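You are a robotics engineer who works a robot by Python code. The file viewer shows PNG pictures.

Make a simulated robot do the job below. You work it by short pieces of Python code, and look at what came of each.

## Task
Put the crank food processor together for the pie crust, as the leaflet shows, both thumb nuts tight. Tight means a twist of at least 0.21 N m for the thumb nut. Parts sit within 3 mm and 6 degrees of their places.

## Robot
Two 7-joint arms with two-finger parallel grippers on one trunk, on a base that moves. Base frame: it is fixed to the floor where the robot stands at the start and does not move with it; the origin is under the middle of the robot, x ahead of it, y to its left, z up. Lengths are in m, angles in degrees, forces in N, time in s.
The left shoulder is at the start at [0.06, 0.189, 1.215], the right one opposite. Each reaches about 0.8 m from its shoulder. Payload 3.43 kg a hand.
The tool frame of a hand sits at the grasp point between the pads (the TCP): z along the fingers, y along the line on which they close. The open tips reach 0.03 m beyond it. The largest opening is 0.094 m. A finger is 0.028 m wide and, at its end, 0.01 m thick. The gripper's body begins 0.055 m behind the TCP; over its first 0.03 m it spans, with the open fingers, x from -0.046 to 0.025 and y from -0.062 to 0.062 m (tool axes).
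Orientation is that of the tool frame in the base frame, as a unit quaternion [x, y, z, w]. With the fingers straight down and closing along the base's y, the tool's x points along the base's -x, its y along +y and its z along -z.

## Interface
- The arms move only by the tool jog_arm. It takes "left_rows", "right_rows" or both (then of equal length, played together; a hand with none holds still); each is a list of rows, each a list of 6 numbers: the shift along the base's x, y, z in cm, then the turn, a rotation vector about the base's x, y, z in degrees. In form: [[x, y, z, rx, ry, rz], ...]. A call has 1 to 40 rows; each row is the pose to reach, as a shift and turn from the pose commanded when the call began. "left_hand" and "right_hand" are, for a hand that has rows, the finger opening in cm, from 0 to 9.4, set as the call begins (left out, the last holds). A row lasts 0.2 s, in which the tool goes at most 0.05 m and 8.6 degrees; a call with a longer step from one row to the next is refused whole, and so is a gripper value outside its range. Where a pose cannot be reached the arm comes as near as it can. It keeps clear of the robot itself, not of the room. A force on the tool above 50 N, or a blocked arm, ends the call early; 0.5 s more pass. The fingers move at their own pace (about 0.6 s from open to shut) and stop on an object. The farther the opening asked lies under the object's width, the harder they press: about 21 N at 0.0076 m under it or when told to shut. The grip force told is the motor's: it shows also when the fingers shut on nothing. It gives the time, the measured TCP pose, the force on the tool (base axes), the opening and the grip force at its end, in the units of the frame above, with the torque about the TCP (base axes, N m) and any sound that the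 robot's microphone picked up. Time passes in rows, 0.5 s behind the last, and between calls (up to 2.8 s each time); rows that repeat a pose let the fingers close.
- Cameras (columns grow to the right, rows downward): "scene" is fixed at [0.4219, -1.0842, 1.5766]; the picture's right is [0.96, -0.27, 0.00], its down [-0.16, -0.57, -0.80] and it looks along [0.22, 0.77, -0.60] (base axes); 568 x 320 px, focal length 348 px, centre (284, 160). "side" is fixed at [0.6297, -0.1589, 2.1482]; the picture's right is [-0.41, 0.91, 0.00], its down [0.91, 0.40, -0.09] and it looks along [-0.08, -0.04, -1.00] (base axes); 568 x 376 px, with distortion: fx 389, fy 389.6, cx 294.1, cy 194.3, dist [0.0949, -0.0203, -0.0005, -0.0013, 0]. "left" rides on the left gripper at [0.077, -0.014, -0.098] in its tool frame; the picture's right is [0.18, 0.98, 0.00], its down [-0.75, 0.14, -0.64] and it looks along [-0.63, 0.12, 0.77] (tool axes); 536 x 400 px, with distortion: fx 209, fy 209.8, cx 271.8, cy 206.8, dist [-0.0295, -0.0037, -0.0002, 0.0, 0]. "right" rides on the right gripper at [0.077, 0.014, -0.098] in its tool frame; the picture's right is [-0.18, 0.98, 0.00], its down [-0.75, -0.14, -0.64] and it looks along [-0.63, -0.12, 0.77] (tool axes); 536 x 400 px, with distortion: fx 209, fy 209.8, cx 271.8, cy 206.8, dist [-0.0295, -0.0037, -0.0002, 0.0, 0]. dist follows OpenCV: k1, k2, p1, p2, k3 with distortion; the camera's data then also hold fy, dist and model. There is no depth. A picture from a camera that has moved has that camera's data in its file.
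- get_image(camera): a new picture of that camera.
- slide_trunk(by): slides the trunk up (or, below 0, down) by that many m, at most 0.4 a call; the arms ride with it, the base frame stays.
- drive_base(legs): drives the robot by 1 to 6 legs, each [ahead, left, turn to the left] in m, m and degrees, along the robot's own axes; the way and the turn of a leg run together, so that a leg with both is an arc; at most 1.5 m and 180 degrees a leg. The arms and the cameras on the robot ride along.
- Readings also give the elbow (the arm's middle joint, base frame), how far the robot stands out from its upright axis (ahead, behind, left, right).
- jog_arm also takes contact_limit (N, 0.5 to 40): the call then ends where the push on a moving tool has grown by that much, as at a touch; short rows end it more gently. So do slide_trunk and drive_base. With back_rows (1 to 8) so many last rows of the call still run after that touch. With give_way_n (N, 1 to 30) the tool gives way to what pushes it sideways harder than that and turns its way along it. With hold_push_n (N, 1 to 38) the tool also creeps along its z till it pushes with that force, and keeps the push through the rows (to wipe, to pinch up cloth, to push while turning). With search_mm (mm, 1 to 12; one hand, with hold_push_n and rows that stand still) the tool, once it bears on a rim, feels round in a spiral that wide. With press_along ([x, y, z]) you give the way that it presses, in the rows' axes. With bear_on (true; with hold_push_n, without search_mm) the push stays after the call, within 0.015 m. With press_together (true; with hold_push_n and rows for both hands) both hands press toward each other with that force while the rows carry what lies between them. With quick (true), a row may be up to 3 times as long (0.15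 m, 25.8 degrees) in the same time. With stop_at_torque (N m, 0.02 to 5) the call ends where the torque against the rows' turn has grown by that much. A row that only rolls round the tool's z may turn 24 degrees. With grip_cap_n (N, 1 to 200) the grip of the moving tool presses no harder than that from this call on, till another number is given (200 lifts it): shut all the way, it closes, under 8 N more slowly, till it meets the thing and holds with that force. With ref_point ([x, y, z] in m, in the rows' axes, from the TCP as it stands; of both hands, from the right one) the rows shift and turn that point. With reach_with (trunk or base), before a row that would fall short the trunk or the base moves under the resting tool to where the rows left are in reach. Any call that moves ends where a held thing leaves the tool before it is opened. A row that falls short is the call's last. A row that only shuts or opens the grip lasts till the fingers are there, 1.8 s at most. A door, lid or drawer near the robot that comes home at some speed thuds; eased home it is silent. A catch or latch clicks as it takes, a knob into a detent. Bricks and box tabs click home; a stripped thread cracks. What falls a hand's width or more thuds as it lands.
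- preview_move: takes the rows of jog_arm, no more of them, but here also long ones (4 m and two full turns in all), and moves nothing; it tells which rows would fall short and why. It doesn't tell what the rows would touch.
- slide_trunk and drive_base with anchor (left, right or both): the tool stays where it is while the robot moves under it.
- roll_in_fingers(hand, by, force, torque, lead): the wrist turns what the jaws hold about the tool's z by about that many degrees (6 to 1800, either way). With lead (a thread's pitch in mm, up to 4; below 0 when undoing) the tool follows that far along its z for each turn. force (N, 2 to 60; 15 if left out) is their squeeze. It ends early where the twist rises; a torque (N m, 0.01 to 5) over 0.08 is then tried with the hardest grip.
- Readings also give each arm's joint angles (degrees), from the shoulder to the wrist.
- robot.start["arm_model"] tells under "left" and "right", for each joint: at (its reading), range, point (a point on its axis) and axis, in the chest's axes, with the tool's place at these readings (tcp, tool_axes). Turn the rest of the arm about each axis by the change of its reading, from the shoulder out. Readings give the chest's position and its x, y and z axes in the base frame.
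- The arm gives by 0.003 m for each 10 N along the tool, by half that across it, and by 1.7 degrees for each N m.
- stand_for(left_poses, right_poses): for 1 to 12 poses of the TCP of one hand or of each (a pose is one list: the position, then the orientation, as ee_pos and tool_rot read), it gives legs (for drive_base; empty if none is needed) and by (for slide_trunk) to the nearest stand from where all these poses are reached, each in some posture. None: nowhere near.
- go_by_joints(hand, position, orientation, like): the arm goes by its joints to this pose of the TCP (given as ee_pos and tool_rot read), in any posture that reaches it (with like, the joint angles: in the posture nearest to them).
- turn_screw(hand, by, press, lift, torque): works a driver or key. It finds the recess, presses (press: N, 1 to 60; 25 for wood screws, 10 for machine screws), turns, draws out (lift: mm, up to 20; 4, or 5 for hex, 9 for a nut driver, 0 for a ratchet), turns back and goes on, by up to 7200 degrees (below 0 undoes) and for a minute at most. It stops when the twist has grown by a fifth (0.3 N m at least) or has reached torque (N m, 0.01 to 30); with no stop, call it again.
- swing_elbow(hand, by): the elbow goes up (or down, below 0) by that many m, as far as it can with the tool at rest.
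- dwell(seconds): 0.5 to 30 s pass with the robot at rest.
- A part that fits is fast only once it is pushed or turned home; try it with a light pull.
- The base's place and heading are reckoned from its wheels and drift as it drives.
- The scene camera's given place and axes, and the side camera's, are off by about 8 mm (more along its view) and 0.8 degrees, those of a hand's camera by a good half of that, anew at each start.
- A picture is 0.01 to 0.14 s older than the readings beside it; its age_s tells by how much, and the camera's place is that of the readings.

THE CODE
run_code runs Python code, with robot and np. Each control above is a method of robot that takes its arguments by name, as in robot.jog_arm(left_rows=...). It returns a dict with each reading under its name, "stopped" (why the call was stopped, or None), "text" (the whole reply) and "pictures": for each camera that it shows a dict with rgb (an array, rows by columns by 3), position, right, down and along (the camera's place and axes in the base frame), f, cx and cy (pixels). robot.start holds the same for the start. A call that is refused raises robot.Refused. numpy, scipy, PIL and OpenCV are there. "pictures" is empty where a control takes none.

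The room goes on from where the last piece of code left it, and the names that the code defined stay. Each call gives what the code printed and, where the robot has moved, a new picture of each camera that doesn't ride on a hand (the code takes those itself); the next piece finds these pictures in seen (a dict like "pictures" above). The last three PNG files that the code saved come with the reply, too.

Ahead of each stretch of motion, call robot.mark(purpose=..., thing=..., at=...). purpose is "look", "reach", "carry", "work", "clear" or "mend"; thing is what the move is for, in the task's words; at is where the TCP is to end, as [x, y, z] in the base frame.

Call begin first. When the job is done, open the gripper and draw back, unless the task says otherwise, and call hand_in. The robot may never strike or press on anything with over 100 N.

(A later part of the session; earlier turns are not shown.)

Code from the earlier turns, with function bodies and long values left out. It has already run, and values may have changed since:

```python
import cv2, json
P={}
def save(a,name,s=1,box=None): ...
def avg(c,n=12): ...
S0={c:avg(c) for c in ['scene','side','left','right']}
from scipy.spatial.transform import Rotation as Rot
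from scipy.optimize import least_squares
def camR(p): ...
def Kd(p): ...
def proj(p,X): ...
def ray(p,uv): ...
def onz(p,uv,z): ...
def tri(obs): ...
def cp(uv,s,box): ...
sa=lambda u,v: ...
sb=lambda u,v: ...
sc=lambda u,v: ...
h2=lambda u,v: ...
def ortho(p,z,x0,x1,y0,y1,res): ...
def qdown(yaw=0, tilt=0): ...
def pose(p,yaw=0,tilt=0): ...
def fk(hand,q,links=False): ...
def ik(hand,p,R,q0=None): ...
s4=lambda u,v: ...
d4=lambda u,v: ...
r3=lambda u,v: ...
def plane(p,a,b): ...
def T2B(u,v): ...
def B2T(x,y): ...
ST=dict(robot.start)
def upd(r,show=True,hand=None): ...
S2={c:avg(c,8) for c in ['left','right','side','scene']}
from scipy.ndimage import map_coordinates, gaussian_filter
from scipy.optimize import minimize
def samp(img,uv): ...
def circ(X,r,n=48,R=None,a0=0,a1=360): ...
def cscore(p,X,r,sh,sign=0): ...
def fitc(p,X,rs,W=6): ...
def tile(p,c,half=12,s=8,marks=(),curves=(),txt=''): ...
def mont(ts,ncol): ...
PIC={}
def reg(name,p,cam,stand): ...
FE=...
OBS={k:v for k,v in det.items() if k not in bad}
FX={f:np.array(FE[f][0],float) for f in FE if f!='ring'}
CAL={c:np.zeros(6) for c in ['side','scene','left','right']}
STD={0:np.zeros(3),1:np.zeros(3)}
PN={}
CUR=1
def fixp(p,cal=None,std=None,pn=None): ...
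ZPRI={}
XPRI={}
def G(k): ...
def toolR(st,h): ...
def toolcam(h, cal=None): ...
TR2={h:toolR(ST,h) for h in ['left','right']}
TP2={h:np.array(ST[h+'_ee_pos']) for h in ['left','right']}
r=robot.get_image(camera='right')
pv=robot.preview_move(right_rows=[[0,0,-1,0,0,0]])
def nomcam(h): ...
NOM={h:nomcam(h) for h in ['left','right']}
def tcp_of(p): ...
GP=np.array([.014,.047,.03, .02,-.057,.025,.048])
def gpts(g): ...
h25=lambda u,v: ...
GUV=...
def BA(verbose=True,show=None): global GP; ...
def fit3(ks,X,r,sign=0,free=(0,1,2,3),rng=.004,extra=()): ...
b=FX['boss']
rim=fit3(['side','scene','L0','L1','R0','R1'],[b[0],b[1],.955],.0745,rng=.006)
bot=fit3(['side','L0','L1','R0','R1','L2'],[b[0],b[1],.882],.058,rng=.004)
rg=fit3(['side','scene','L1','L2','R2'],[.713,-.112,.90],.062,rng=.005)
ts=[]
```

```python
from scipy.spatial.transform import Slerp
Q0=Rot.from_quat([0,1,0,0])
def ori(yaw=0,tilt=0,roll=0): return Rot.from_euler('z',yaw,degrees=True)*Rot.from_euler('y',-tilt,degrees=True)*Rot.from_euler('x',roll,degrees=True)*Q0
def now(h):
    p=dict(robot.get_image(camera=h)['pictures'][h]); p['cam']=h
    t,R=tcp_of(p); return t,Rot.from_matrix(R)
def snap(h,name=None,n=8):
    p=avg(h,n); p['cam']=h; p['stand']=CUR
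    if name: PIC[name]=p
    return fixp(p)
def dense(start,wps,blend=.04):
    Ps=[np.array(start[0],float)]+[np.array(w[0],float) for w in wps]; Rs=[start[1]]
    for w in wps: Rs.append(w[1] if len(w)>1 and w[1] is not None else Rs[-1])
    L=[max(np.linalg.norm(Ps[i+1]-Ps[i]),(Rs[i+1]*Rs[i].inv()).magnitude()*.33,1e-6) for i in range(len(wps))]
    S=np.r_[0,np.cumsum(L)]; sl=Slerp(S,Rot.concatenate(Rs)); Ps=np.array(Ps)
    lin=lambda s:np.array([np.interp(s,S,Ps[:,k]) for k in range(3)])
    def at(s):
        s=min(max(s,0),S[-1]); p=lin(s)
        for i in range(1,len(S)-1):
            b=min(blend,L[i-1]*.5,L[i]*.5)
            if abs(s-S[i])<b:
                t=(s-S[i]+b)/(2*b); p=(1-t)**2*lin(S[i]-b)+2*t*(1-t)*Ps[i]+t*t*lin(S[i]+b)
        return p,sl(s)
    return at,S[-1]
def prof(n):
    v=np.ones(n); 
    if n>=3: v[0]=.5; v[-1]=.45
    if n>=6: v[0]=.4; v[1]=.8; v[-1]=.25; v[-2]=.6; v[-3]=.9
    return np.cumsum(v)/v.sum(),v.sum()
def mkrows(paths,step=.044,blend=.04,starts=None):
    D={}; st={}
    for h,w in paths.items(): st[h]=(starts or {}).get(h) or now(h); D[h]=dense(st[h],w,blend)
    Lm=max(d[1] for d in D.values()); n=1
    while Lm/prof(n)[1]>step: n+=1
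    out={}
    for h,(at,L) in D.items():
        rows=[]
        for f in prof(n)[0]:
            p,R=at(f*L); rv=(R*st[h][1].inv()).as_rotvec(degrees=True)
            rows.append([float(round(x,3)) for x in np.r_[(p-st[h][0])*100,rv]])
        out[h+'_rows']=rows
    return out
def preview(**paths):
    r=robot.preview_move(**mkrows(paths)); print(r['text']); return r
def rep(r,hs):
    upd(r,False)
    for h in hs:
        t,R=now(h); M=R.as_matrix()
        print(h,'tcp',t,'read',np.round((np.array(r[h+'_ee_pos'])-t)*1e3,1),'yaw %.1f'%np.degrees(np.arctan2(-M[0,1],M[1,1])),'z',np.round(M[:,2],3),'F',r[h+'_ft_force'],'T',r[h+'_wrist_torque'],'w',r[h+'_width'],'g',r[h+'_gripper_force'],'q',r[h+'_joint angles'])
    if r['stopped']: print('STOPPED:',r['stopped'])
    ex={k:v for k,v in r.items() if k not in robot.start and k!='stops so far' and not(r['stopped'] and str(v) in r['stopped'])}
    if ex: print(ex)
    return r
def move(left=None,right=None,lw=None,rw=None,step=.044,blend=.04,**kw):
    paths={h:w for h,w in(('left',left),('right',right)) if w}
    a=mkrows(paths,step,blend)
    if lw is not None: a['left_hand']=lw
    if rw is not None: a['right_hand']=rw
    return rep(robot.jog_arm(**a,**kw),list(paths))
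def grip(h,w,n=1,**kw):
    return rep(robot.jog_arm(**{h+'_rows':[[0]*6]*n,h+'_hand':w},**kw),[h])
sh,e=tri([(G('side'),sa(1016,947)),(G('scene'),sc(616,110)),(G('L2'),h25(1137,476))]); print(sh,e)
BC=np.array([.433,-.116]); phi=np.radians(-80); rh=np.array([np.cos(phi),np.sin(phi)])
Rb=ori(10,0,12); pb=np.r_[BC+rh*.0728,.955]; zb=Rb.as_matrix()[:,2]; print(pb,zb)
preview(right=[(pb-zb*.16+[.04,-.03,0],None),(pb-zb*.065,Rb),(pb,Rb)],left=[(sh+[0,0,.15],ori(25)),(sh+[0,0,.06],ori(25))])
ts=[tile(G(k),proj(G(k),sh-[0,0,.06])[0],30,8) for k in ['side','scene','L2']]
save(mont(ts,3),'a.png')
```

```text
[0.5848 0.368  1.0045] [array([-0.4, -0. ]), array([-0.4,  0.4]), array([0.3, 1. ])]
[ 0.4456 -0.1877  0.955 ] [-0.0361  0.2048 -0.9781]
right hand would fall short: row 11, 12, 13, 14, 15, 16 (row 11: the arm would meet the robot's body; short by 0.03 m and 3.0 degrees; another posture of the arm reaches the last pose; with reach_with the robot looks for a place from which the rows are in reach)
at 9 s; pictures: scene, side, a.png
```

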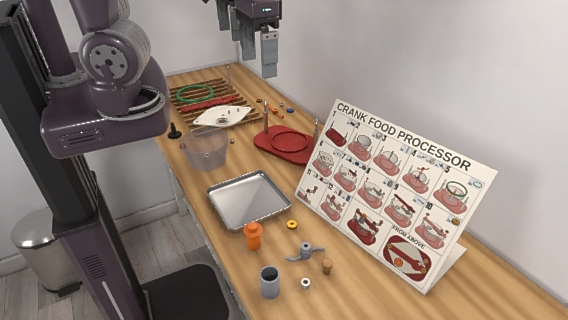

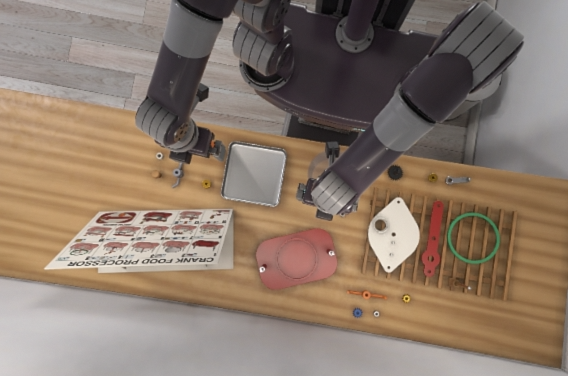

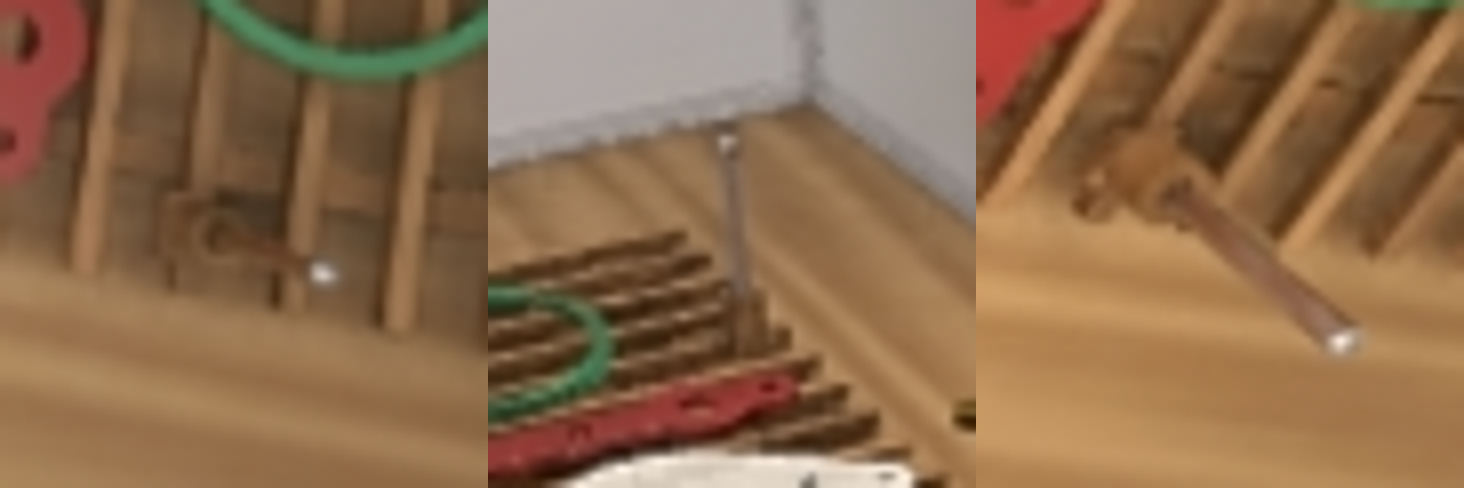

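```python
RC=np.array([.716,-.110])
def bowlpose(C,ph,z):
    rh=np.array([np.cos(np.radians(ph)),np.sin(np.radians(ph))]); R=ori(ph+90,0,12); return np.r_[C+rh*.0728,z],R
def pv_long(h,wps):
    st=now(h); rows=[]
    at,L=dense(st,wps); n=min(40,int(L/.02)+1)
    for f in np.arange(1,n+1)/n:
        p,R=at(f*L); rows.append([float(x) for x in np.r_[(p-st[0])*100,(R*st[1].inv()).as_rotvec(degrees=True)]])
    r=robot.preview_move(**{h+'_rows':rows}); print(h,n,r['text'])
for ph in [-60,-50,-40,-30]:
    pb,Rb=bowlpose(BC,ph,.955); zb=Rb.as_matrix()[:,2]
    print(ph,end=' '); pv_long('right',[(pb-zb*.16+[.03,-.02,0],Rb),(pb-zb*.065,Rb),(pb,Rb),(pb+[0,0,.045],Rb),bowlpose(np.array([.63,-.165]),-100,1.0),bowlpose(RC,-115,1.0),bowlpose(RC,-115,.97)])
```

```text
-60 right 40 every row is in reach
-50 right 40 every row is in reach
-40 right 40 right hand would fall short: row 15, 16, 17, 18, 19, 20, 21, 22, 23, 24 (row 15: the arm would meet the other arm; short by 0.025 m and 0.0 degrees; another posture of the arm reaches the last pose; with reach_with the robot looks for a place from which the rows are in reach)
-30 right 40 right hand would fall short: row 12, 13, 14, 15, 16, 17, 18, 19, 20, 21, 22, 23, 24, 25 (row 12: the arm would meet the other arm; short by 0.004 m and 1.0 degrees; another posture of the arm reaches the last pose; with reach_with the robot looks for a place from which the rows are in reach)
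at 9 s; pictures: scene, side
```

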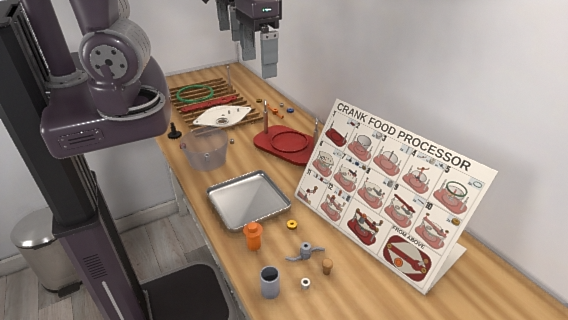

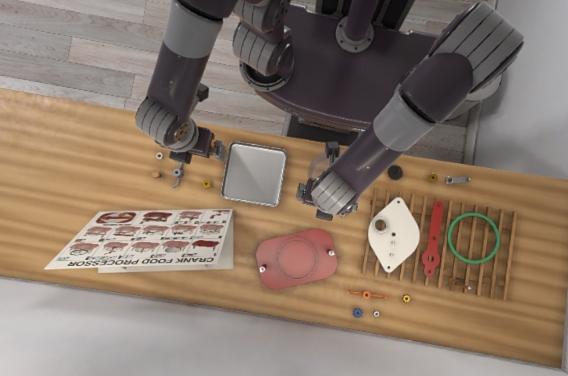

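```python
pb,Rb=bowlpose(BC,-55,.955); zb=Rb.as_matrix()[:,2]
robot.mark(purpose='reach',thing='bowl',at=list(map(float,pb)))
tR=[(pb-zb*.16+[.03,-.02,0],Rb),(pb-zb*.06,Rb)]; tL=[(sh+[-.01,-.05,.15],ori(15)),(sh+[0,0,.06],ori(15))]
r=preview(left=tL,right=tR)
if 'every row' in r['text']:
    move(left=tL,right=tR,lw=4.5,rw=4.0)
    print(tL[-1][0],tR[-1][0])
    a=snap('left','L3'); b=snap('right','R3')
    save(a,'a.png',2.5); save(b,'b.png',2.5)
```

```text
every row is in reach
left tcp [0.5841 0.3694 1.0655] read [-1.5 -0.5 -0.4] yaw 14.7 z [-0.003 -0.002 -1.   ] F [0.8, 0.2, 0.1] T [-0.01, -0.01, -0.02] w 0.0451 g 0.0 q [36.1, 60.9, 8.2, 67.6, -0.1, 43.3, -31.6]
right tcp [ 0.4798 -0.185   1.0134] read [1.  3.5 1. ] yaw 34.6 z [-0.121  0.169 -0.978] F [-0.7, 0.1, -0.5] T [0.03, 0.0, -0.03] w 0.0399 g 0.1 q [-26.7, 15.1, 67.7, 92.9, 72.4, 12.5, -69.6]
{"left joints allow a turn about the tool's z of": [140.0, -200.0], "right joints allow a turn about the tool's z of": [310.0, -140.0]}
[0.5848 0.368  1.0645] [ 0.4819 -0.1859  1.0137]
at 13 s; pictures: scene, side, a.png, b.png
```

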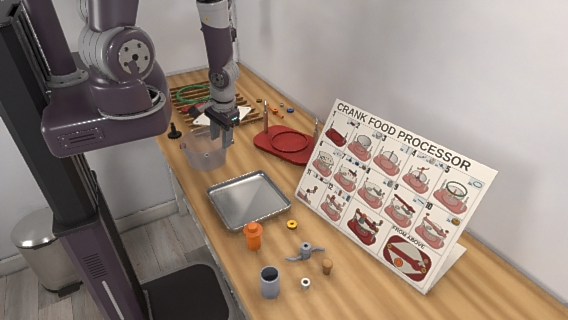

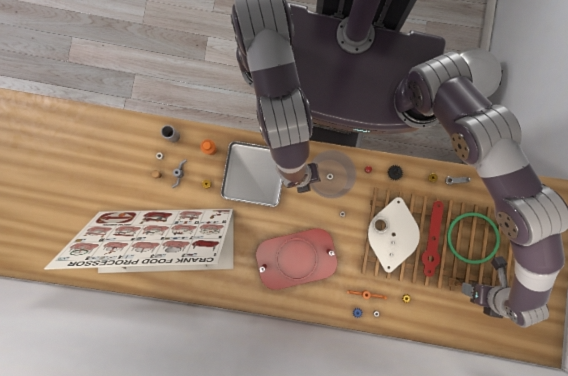

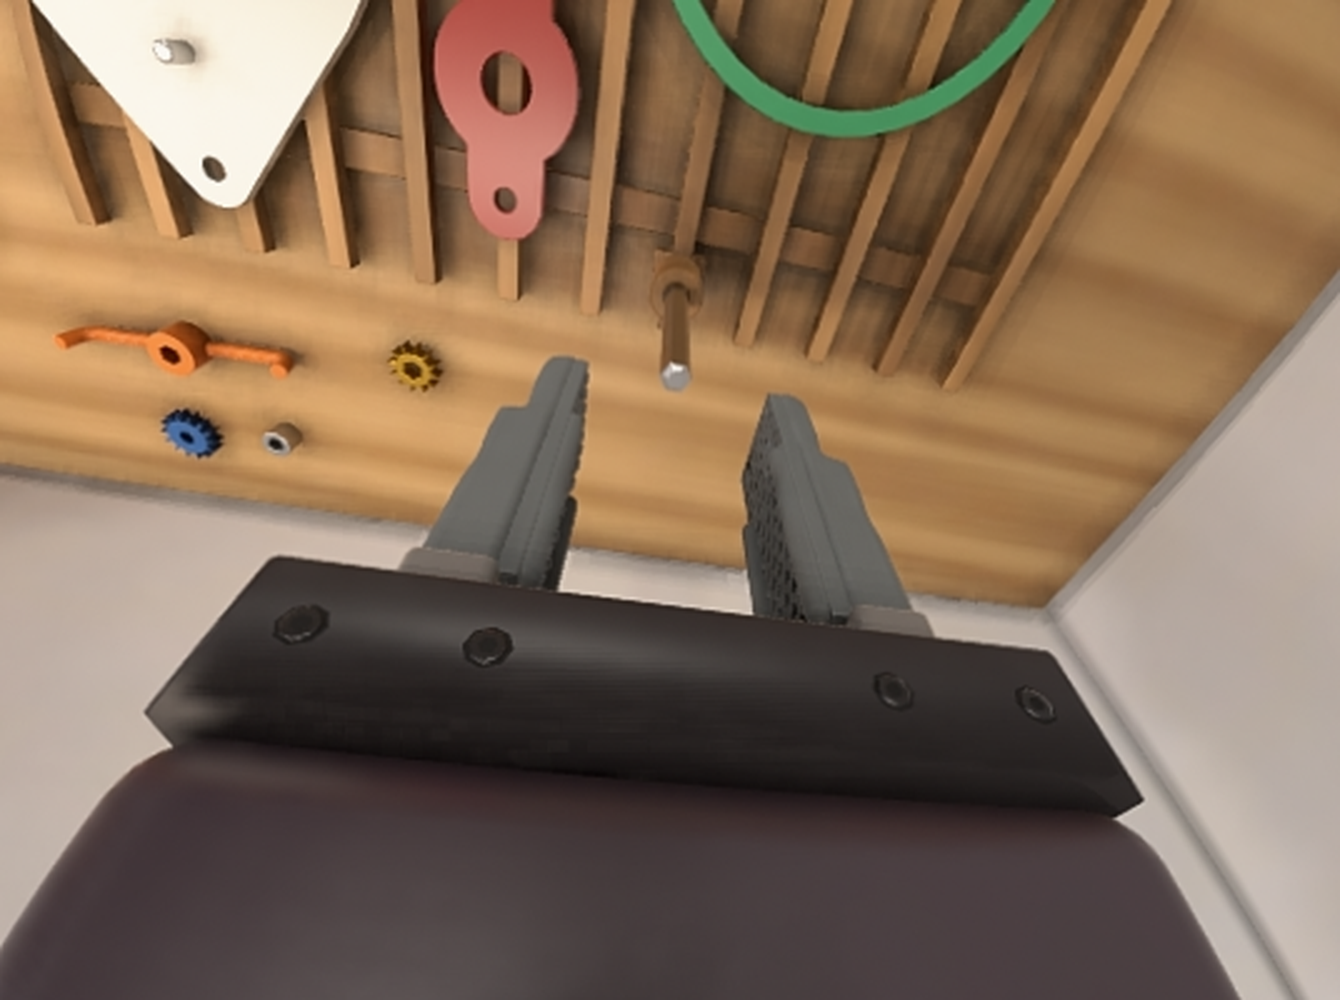

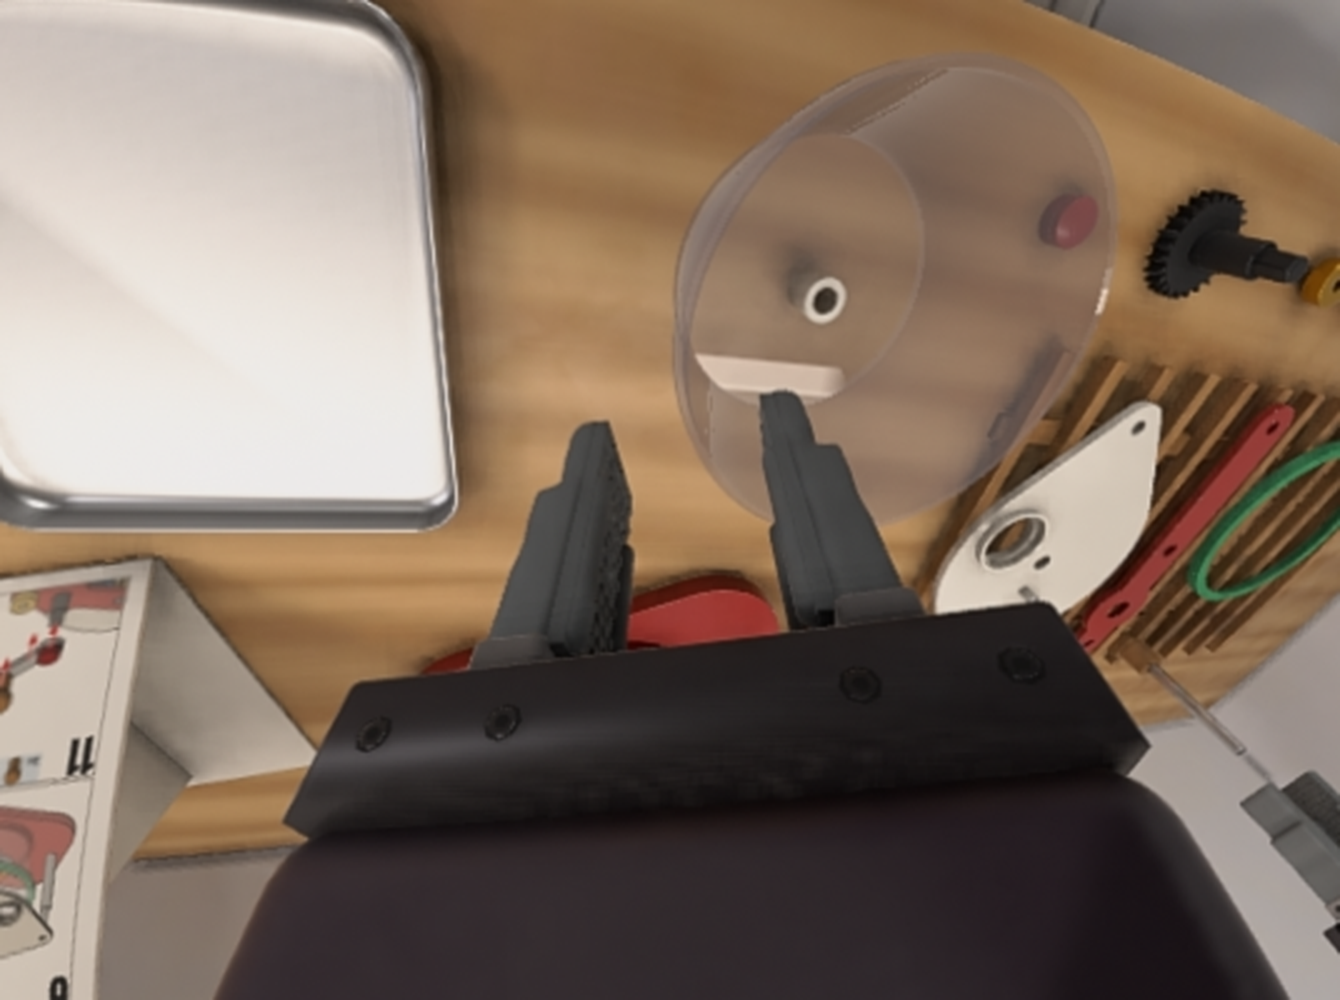

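```python
FE['br2']=([.583,.29,.893],[(.0045,0)]); FX['br2']=onz(G('L3'),h25(505,199),.8935)
FE['ygear']=(0,[(.0045,-1)]); FX['ygear']=onz(G('L3'),h25(414,369),.885)
FE['spB']=(0,[(.0075,1),(.004,-1)]); FX['spB']=onz(G('L3'),h25(276,441),.889)
FE['blue']=(0,[(.0035,-1)]); FX['blue']=onz(G('L3'),h25(187,437),.885)
FE['orange']=(0,[(.0045,-1),(.0125,0)]); FX['orange']=onz(G('L3'),h25(170,353),.893)
FE['shaft']=(0,[(.0045,1)]); FX['shaft']=sh.copy()
def addobs(pairs,W=4,half=14):
    ts=[]
    for k,fs in pairs.items():
        p=G(k)
        for f in fs:
            X=FX[f]; rs=FE[f][1]; c=proj(p,X)[0]; uv,s=fitc(p,X,rs,W); OBS[f,k]=uv
            hf=max(half,int(np.abs(proj(p,circ(X,max(r for r,_ in rs)))-c).max()*1.4))
            ts.append(tile(p,uv,hf,200/(2*hf+1)+1e-6,[uv],[proj(p,circ(X,r,12))+uv-c for r,_ in rs],'%s %s %.1f %.1f'%(f,k,*(uv-c))))
    return mont(ts,min(7,len(ts)))
M=addobs({'L3':['lh2','brh','br2','ygear','spB','blue','orange','shaft'],'R3':['boss','lh1','lhc','br1'],'side':['br2','ygear','spB','blue','orange','shaft'],'L2':['br2','ygear','blue','orange','shaft'],'R2':['ygear','spB','blue','orange'],'scene':['shaft']})
save(M,'a.png')
BA()
p=G('L3')
def otile(p,X,half=.02,res=.0001):
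    o=ortho(p,X[2],X[0]-half,X[0]+half,X[1]-half,X[1]+half,res).copy(); m=o.shape[0]//2
    cv2.drawMarker(o,(m,m),(255,0,255),0,9,1); return o
save(mont([otile(p,FX[f],.022) for f in ['shaft','ygear','orange','blue','spB','brh']],3),'b.png')
save(PIC['R3'],'c.png',8,(370,60,536,250))
```

```text
rms 0.15599857169839718 big []
side [-1.2  5.7 -4.9] [ 0.15 -0.23 -0.04] +- [3.6 4.4 1.7] [0.2  0.16 0.1 ]
scene [0.4 1.2 7.6] [ 0.06 -0.17 -0.3 ] +- [3.1 3.2 3.7] [0.16 0.16 0.2 ]
left [2.2 4.1 7.4] [-0.57 -0.01 -0.14] +- [0.2 0.5 1.4] [0.1  0.08 0.07]
right [-3.4 -2.3 -0.1] [-0.46 -0.21 -0.17] +- [0.2 0.5 1.4] [0.1  0.08 0.07]
stands {0: array([-0.0006,  0.0001, -0.0031]), 1: array([0., 0., 0.])} grip [ 0.0137  0.0475  0.0298  0.0234 -0.0626  0.0219  0.04  ]
pose noise [0.0986 0.1475 0.1753 0.6023 0.7557 0.4886]
blade [ 0.6192 -0.5706  0.9103] [1.1 0.9 1.9]
blue [0.7942 0.134  0.8861] [1.1 0.9 1.7]
boss [ 0.432  -0.1165  0.901 ] [0.8 0.7 1.5]
br1 [0.38   0.2378 0.8979] [0.9 1.  1.7]
br2 [0.5841 0.2876 0.8988] [0.9 0.7 1.8]
brh [0.5449 0.2787 0.8964] [0.9 0.7 1.6]
lh1 [0.4192 0.1176 0.898 ] [0.8 0.8 1.5]
lh2 [0.6241 0.1675 0.8976] [0.9 0.8 1.5]
lhc [0.5217 0.1426 0.8976] [0.8 0.9 1.6]
nutA [0.3003 0.1911 0.8899] [0.9 1.  1.9]
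nutB [ 0.6142 -0.4754  0.89  ] [1.1 0.8 1.8]
orange [0.7312 0.1368 0.8938] [1.  0.9 1.6]
shaft [0.5854 0.3712 1.0001] [0.9 0.7 1.7]
spA [ 0.527  -0.0307  0.8899] [0.9 0.7 1.6]
spB [0.7721 0.1881 0.8891] [1.1 0.9 1.7]
tube [ 0.5134 -0.6417  0.9368] [1.1 1.  1.9]
wsp [ 0.5919 -0.6506  0.8902] [1.2 1.1 2. ]
ygear [0.6905 0.2577 0.8854] [1.  0.8 1.6]
at 13 s; pictures: a.png, b.png, c.png
```

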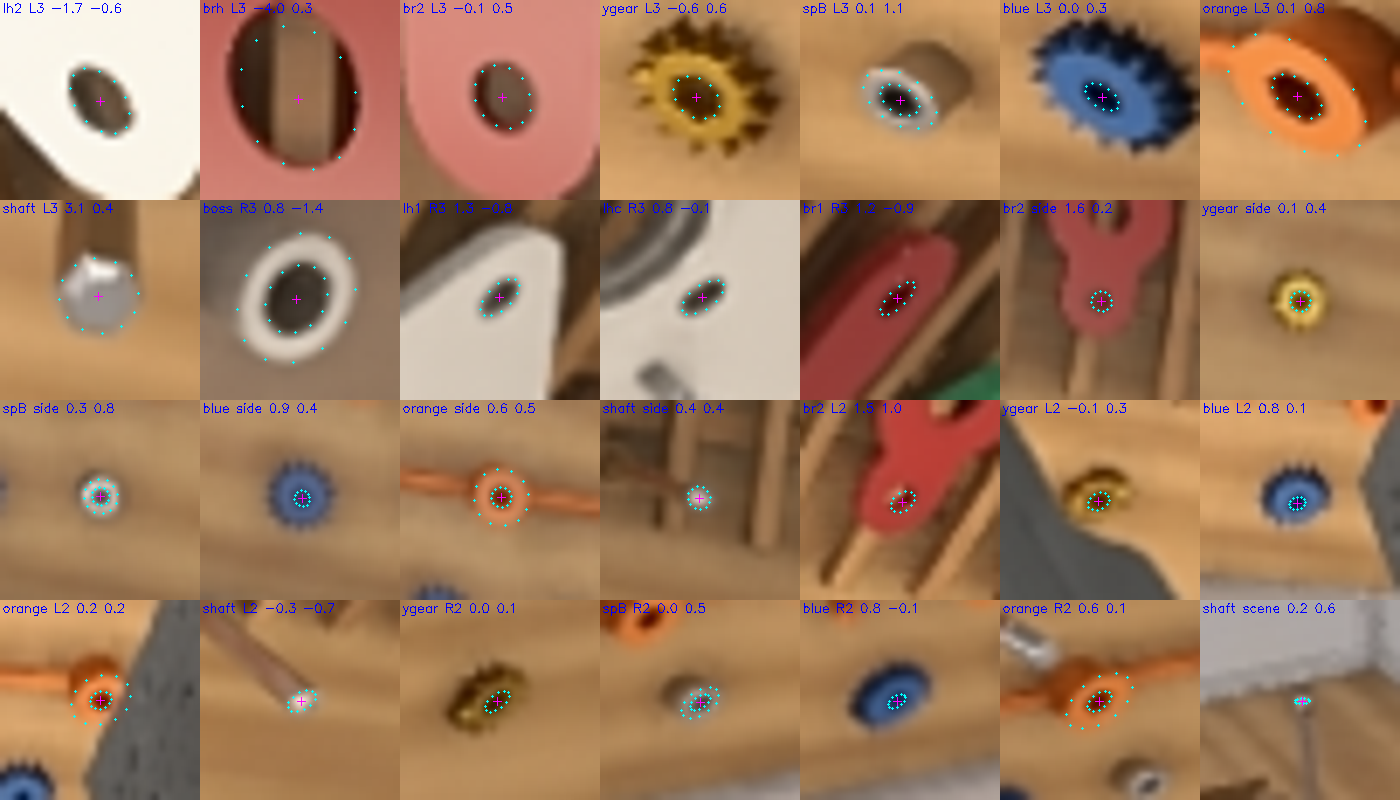

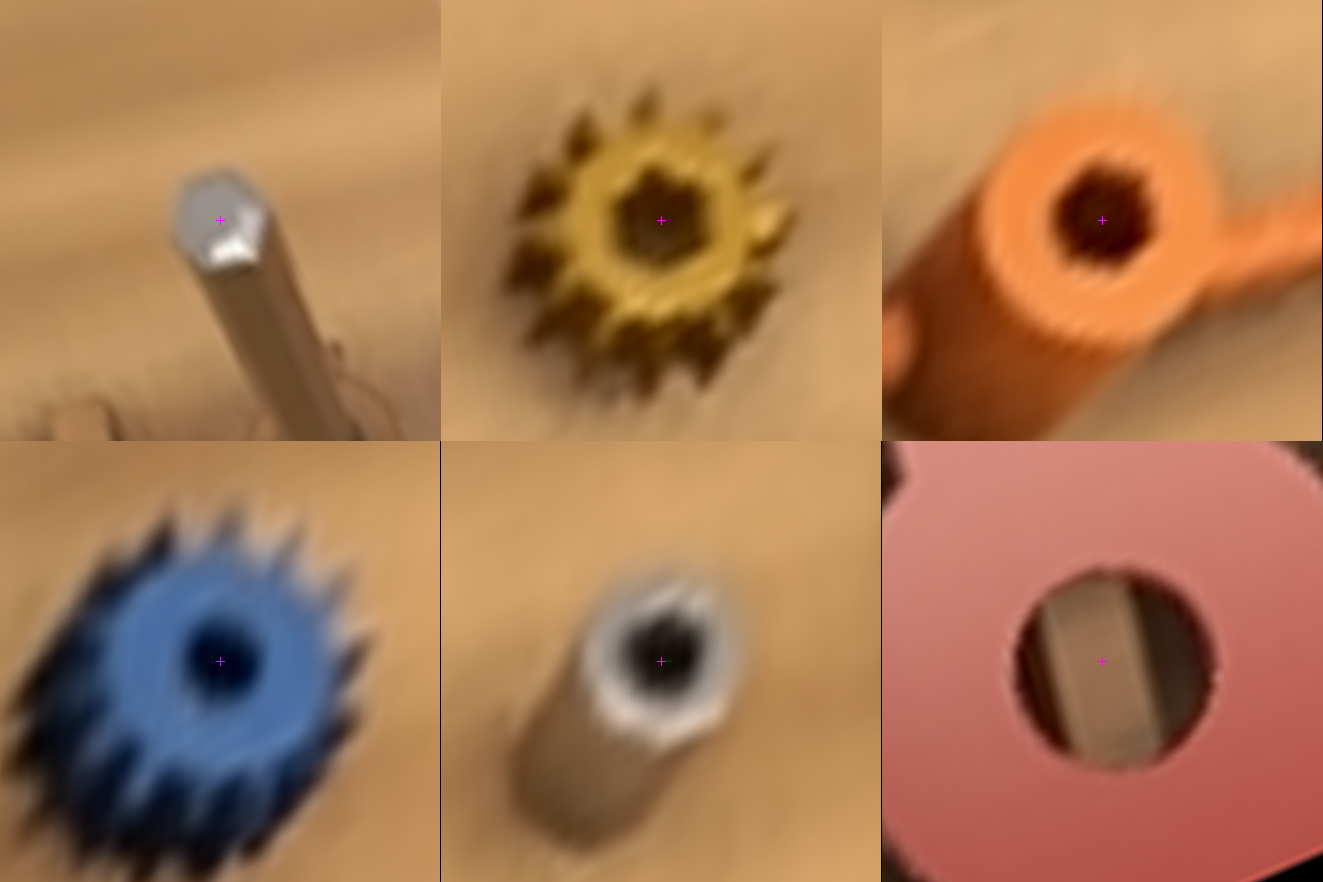

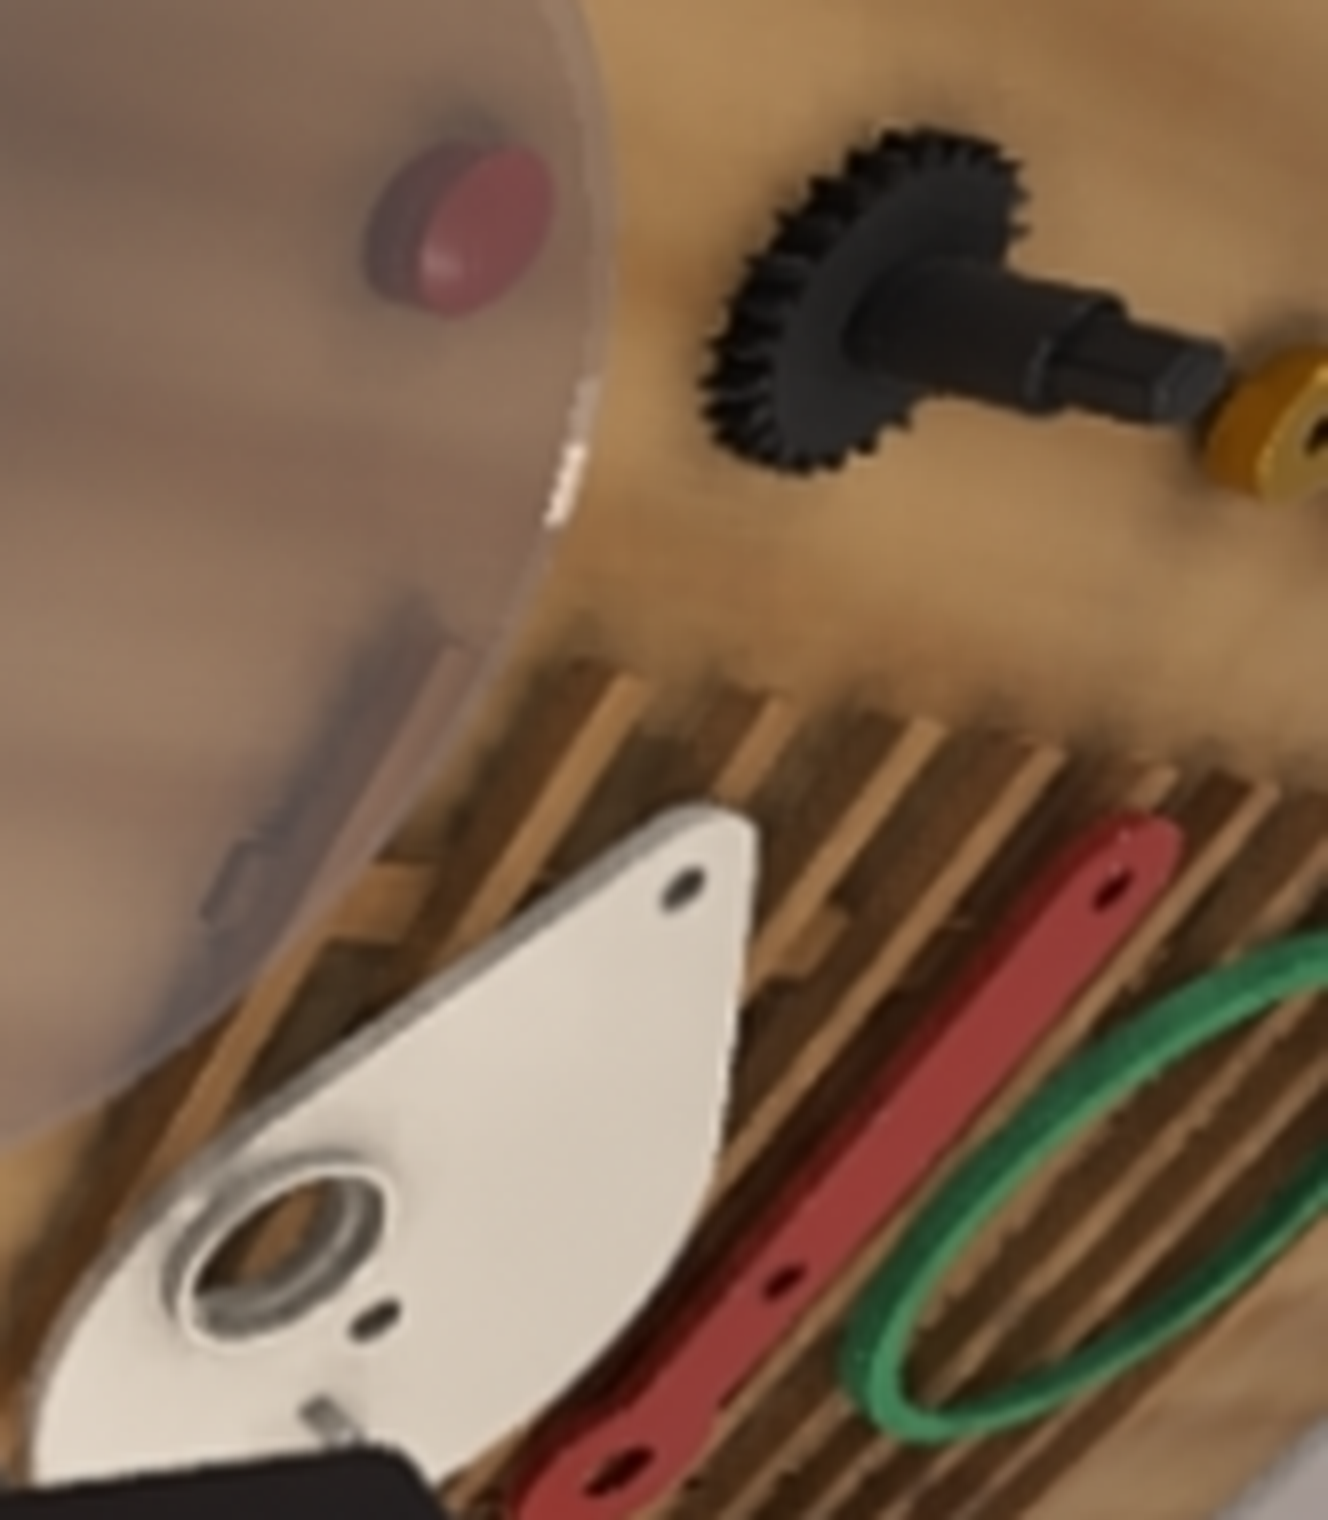

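```python
del OBS['brh','L3']; FE['brh']=(0,[(.0098,0)])
BC=np.array([.4322,-.1162])
pb,Rb=bowlpose(BC,-55,.956)
move(right=[(pb,Rb)],step=.025)
grip('right',0)
b=snap('right','R4'); save(b,'a.png',2.5)
```

```text
right tcp [ 0.4755 -0.1749  0.9553] read [-1.4  2.6  0.4] yaw 35.1 z [-0.12   0.173 -0.977] F [-0.7, 0.1, 0.1] T [0.01, 0.0, 0.02] w 0.0399 g 0.0 q [-28.8, 22.0, 79.8, 74.6, 78.0, 12.4, -73.6]
{"right joints allow a turn about the tool's z of": [310.0, -120.0]}
right tcp [ 0.4757 -0.1738  0.9559] read [-1.7  1.2 -0.2] yaw 35.2 z [-0.12   0.169 -0.978] F [-0.1, -0.2, -0.2] T [-0.09, -0.07, 0.02] w 0.0084 g 20.9 q [-28.9, 22.1, 79.6, 74.8, 77.9, 12.2, -73.4]
{'left_mean force': [0.31, 0.08, 0.09], 'right_mean force': [0.07, 0.08, 0.82], "right joints allow a turn about the tool's z of": [310.0, -120.0]}
at 14 s; pictures: scene, side, a.png
```

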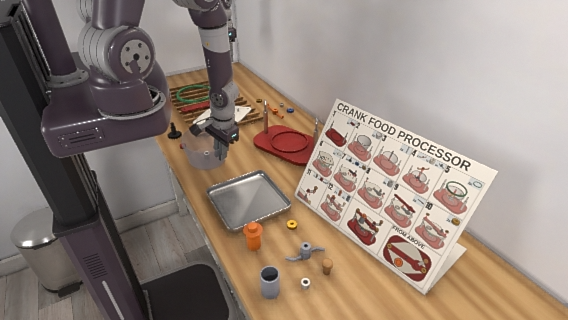

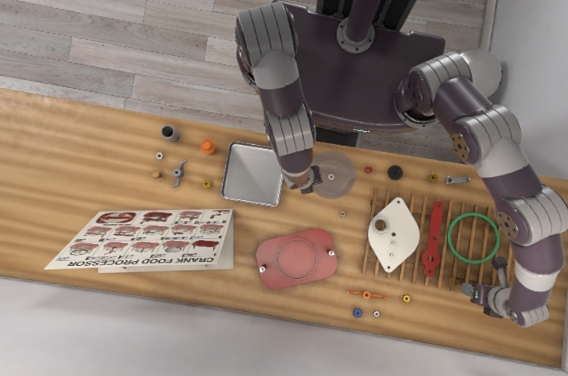

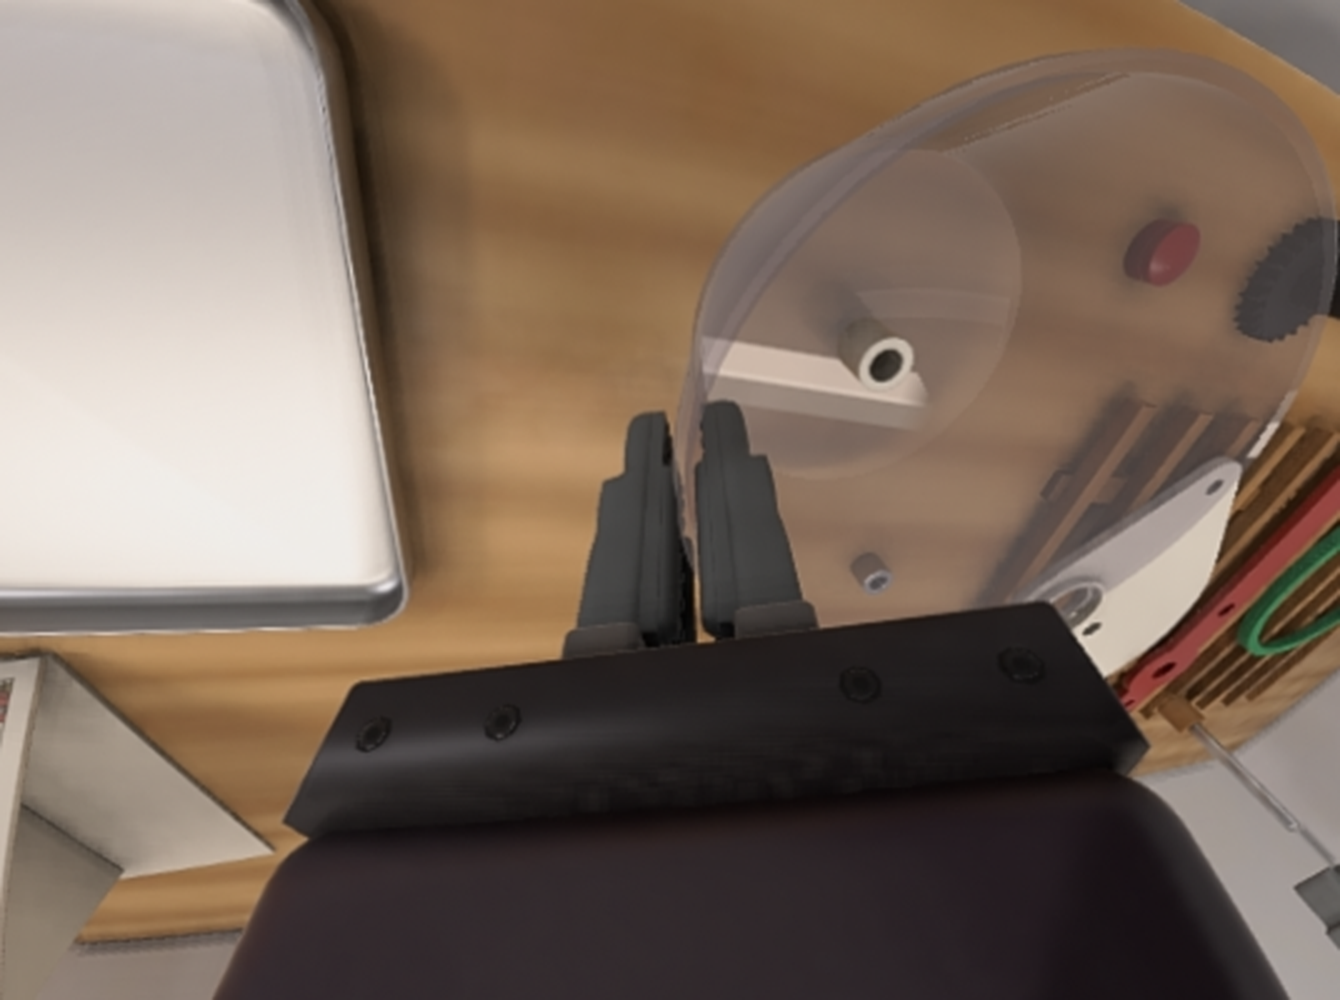

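```python
EST={}
def meas(h,r=None):
    p=dict(robot.get_image(camera=h)['pictures'][h]); p['cam']=h
    t,R=tcp_of(p); R=Rot.from_matrix(R)
    if r is not None:
        t=(t+np.array(r[h+'_ee_pos']))/2; R=Rot.concatenate([R,Rot.from_quat(r[h+'_tool_rot'])]).mean()
    return t,R
for h in ['left','right']: EST[h]=meas(h,ST)
def now(h): return EST[h][0].copy(),EST[h][1]
LOG=[]
def rep(r,hs,rows=None,free=True):
    upd(r,False)
    for h in hs:
        tm,Rm=meas(h,r); inn=None
        if rows is not None and free and not r['stopped']:
            l=np.array(rows[h+'_rows'][-1]); t=EST[h][0]+l[:3]/100; R=Rot.from_rotvec(l[3:],degrees=True)*EST[h][1]
            inn=tm-t; K=.4 if np.linalg.norm(inn)<.003 else 1
            EST[h]=(t+K*inn,Rot.from_rotvec((Rm*R.inv()).as_rotvec()*K)*R)
        else: EST[h]=(tm,Rm)
        t,R=EST[h]; M=R.as_matrix(); LOG.append((h,t,tm,np.array(r[h+'_ee_pos']),inn))
        print(h,'tcp',t,'inn',None if inn is None else np.round(inn*1e3,1),'rd-cam',np.round(2*(np.array(r[h+'_ee_pos'])-tm)*1e3,1),'yaw %.1f'%np.degrees(np.arctan2(-M[0,1],M[1,1])),'z',np.round(M[:,2],3),'F',r.get(h+'_mean force',r[h+'_ft_force']),'T',r[h+'_wrist_torque'],'w',r[h+'_width'],'g',r[h+'_gripper_force'],'q',r[h+'_joint angles'])
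    if r['stopped']: print('STOPPED:',r['stopped'])
    ex={k:v for k,v in r.items() if k not in robot.start and k!='stops so far' and 'mean force' not in k and 'joints allow' not in k and not(r['stopped'] and str(v) in r['stopped'])}
    if ex: print(ex)
    return r
def jog(a,**kw):
    hs=[h for h in('left','right') if h+'_rows' in a]
    free=not any(k in kw for k in('hold_push_n','give_way_n','ref_point'))
    return rep(robot.jog_arm(**a,**kw),hs,a,free)
def move(left=None,right=None,lw=None,rw=None,step=.044,blend=.04,**kw):
    a=mkrows({h:w for h,w in(('left',left),('right',right)) if w},step,blend)
    if lw is not None: a['left_hand']=lw
    if rw is not None: a['right_hand']=rw
    return jog(a,**kw)
def grip(h,w,n=1,**kw): return jog({h+'_rows':[[0]*6]*n,h+'_hand':w},**kw)
def snap(h,name=None,n=8):
    p=avg(h,n); p['cam']=h; p['stand']=CUR
    if h in EST:
        t,R=EST[h]; M=R.as_matrix(); Rc=camR(NOM[h])@M.T
        p.update(position=t+M@NOM[h]['position'],right=Rc[0],down=Rc[1],along=Rc[2],tcp=(t.copy(),R))
    if name: PIC[name]=p
    return fixp(p)
def escore(p,P3,sign=0,mask=None):
    img=p['rgb']; a=proj(p,P3); t=np.gradient(a,axis=0); nn=np.c_[t[:,1],-t[:,0]]; nn/=np.linalg.norm(nn,axis=1,keepdims=True)+1e-9
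    d=samp(img,a-nn*.7)-samp(img,a+nn*.7)
    s=np.sqrt(np.linalg.norm(d,axis=-1)+1); H_,W_=img.shape[:2]
    s[(a[:,0]<1)|(a[:,0]>W_-2)|(a[:,1]<1)|(a[:,1]>H_-2)]=1.5
    return s.mean()
def fitobj(ps,curves,X0,R0=None,free=(0,1,2,3,4),rng=(3,3,3,2,2,2),ntry=300,prior=None,wts=None):
    R0=R0 or Rot.identity(); free=list(free); rng=np.array(rng,float)[free]
    def pose_(d):
        v=np.zeros(6); v[free]=d; return np.array(X0)+v[:3]*1e-3,Rot.from_rotvec(v[3:],degrees=True)*R0
    def f(d):
        X,R=pose_(d); M=R.as_matrix()
        return -sum((wts[i] if wts else 1)*escore(p,c@M.T+X) for i,p in enumerate(ps) for c in curves)+(0 if prior is None else prior*((d/rng)**2).sum())
    rs=np.random.RandomState(0); c=[np.zeros(len(free))]+[rs.uniform(-1,1,len(free))*rng for _ in range(ntry)]; c.sort(key=f)
    S=[minimize(f,d,method='Nelder-Mead',options=dict(xatol=.02,fatol=1e-3,initial_simplex=d+np.r_[np.zeros((1,len(free))),np.diag(rng*.25)])) for d in c[:5]]
    return pose_(min(S,key=lambda s:s.fun).x)
def showobj(ps,curves,X,R=None,size=600,pad=1.25,extra=(),skip=2):
    M=(R or Rot.identity()).as_matrix(); ts=[]
    for p in ps:
        cs=[proj(p,(c@M.T+X)[::skip]) for c in curves]+[proj(p,e) for e in extra]; A=np.concatenate(cs); c=(A.max(0)+A.min(0))/2; hf=int((A.max(0)-A.min(0)).max()/2*pad)+3
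        ts.append(tile(p,c,hf,size/(2*hf+1)+1e-6,[],cs))
    return ts
Cz=lambda z,r,n=64,a0=0,a1=360,c=(0,0):circ([c[0],c[1],z],r,n,None,a0,a1)
BOWL=[Cz(.023,.0098),Cz(.023,.0053),Cz(.084,.0757,96),Cz(0.0015,.058,96)]
X,R=fitobj([G('R3'),G('L0'),G('side')],BOWL,[*BC,.878],free=(0,1,2)); print('before',X)
ts=showobj([G('R3')],BOWL,X)
a=snap('right','R4'); s=snap('side'); 
X,R=fitobj([a,s],BOWL,[*BC,.878],rng=(6,6,2,3,3,0),ntry=800); print('after',X,R.as_rotvec(degrees=True))
save(mont(ts+showobj([a,s],BOWL,X,R),3),'a.png')
```

```text
before [ 0.432  -0.1165  0.8777]
after [ 0.4312 -0.1117  0.8809] [1.6279 2.8632 0.    ]
at 14 s; pictures: a.png
```

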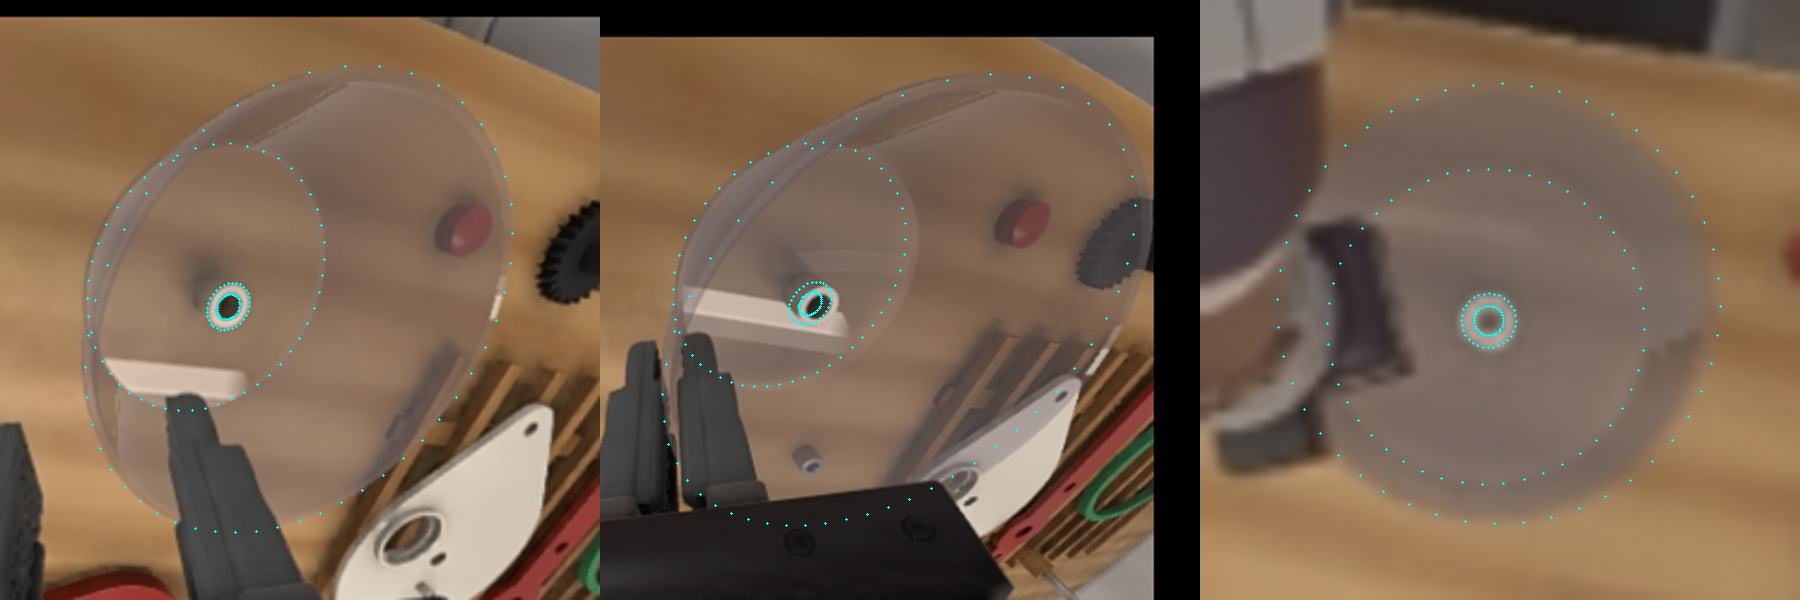

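```python
from scipy.optimize import differential_evolution
def fitobj(ps,curves,X0,R0=None,free=(0,1,2,3,4),rng=(3,3,3,2,2,2),prior=None,wts=None,it=40):
    R0=R0 or Rot.identity(); free=list(free); rng=np.array(rng,float)[free]
    C=np.concatenate(curves); Tn=np.concatenate([np.gradient(c,axis=0) for c in curves]); Tn=Tn/np.linalg.norm(Tn,axis=1,keepdims=True)*1e-4
    W=np.concatenate([np.full(len(c),1/len(c)) for c in curves])
    def poses(D):
        V=np.zeros((len(D),6)); V[:,free]=D; return np.array(X0)+V[:,:3]*1e-3,Rot.from_rotvec(V[:,3:],degrees=True)*R0
    def F(D,imgs,dd):
        D=np.atleast_2d(D.T); X,R=poses(D); M=R.as_matrix(); A=np.einsum('nij,kj->nki',M,C)+X[:,None]; B=A+np.einsum('nij,kj->nki',M,Tn); tot=0
        for i,(p,img) in enumerate(zip(ps,imgs)):
            a=proj(p,A.reshape(-1,3)); t=proj(p,B.reshape(-1,3))-a; nn=np.c_[t[:,1],-t[:,0]]; nn/=np.linalg.norm(nn,axis=1,keepdims=True)+1e-12
            s=np.sqrt(np.linalg.norm(samp(img,a-nn*dd)-samp(img,a+nn*dd),axis=-1)+1); H_,W_=img.shape[:2]
            s[(a[:,0]<1)|(a[:,0]>W_-2)|(a[:,1]<1)|(a[:,1]>H_-2)]=1.5
            tot=tot-(wts[i] if wts else 1)*(s.reshape(len(D),-1)@W)
        return tot+(0 if prior is None else prior*((D/rng)**2).sum(1))
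    im1=[gaussian_filter(np.asarray(p['rgb'],float),(.8,.8,0)) for p in ps]; im0=[np.asarray(p['rgb'],float) for p in ps]
    s=differential_evolution(lambda D:F(D,im1,1.2),list(zip(-rng,rng)),vectorized=True,updating='deferred',popsize=20,maxiter=it,seed=1,polish=False,tol=1e-4,recombination=.9)
    s=minimize(lambda d:F(d,im0,.7)[0],s.x,method='Nelder-Mead',options=dict(xatol=.02,fatol=1e-3,initial_simplex=s.x+np.r_[np.zeros((1,len(free))),np.eye(len(free))*.3]))
    X,R=poses(s.x[None]); return X[0],R[0]
sn2=snap('scene')
X,R=fitobj([a,s,sn2],BOWL,[.431,-.112,.882],rng=(8,8,6,8,8,0),it=70); print('after',X,R.as_rotvec(degrees=True))
save(mont(showobj([a,s,sn2],BOWL,X,R),3),'a.png')
```

```text
after [ 0.4308 -0.1098  0.8847] [3.5792 3.3834 0.    ]
at 14 s; pictures: a.png
```

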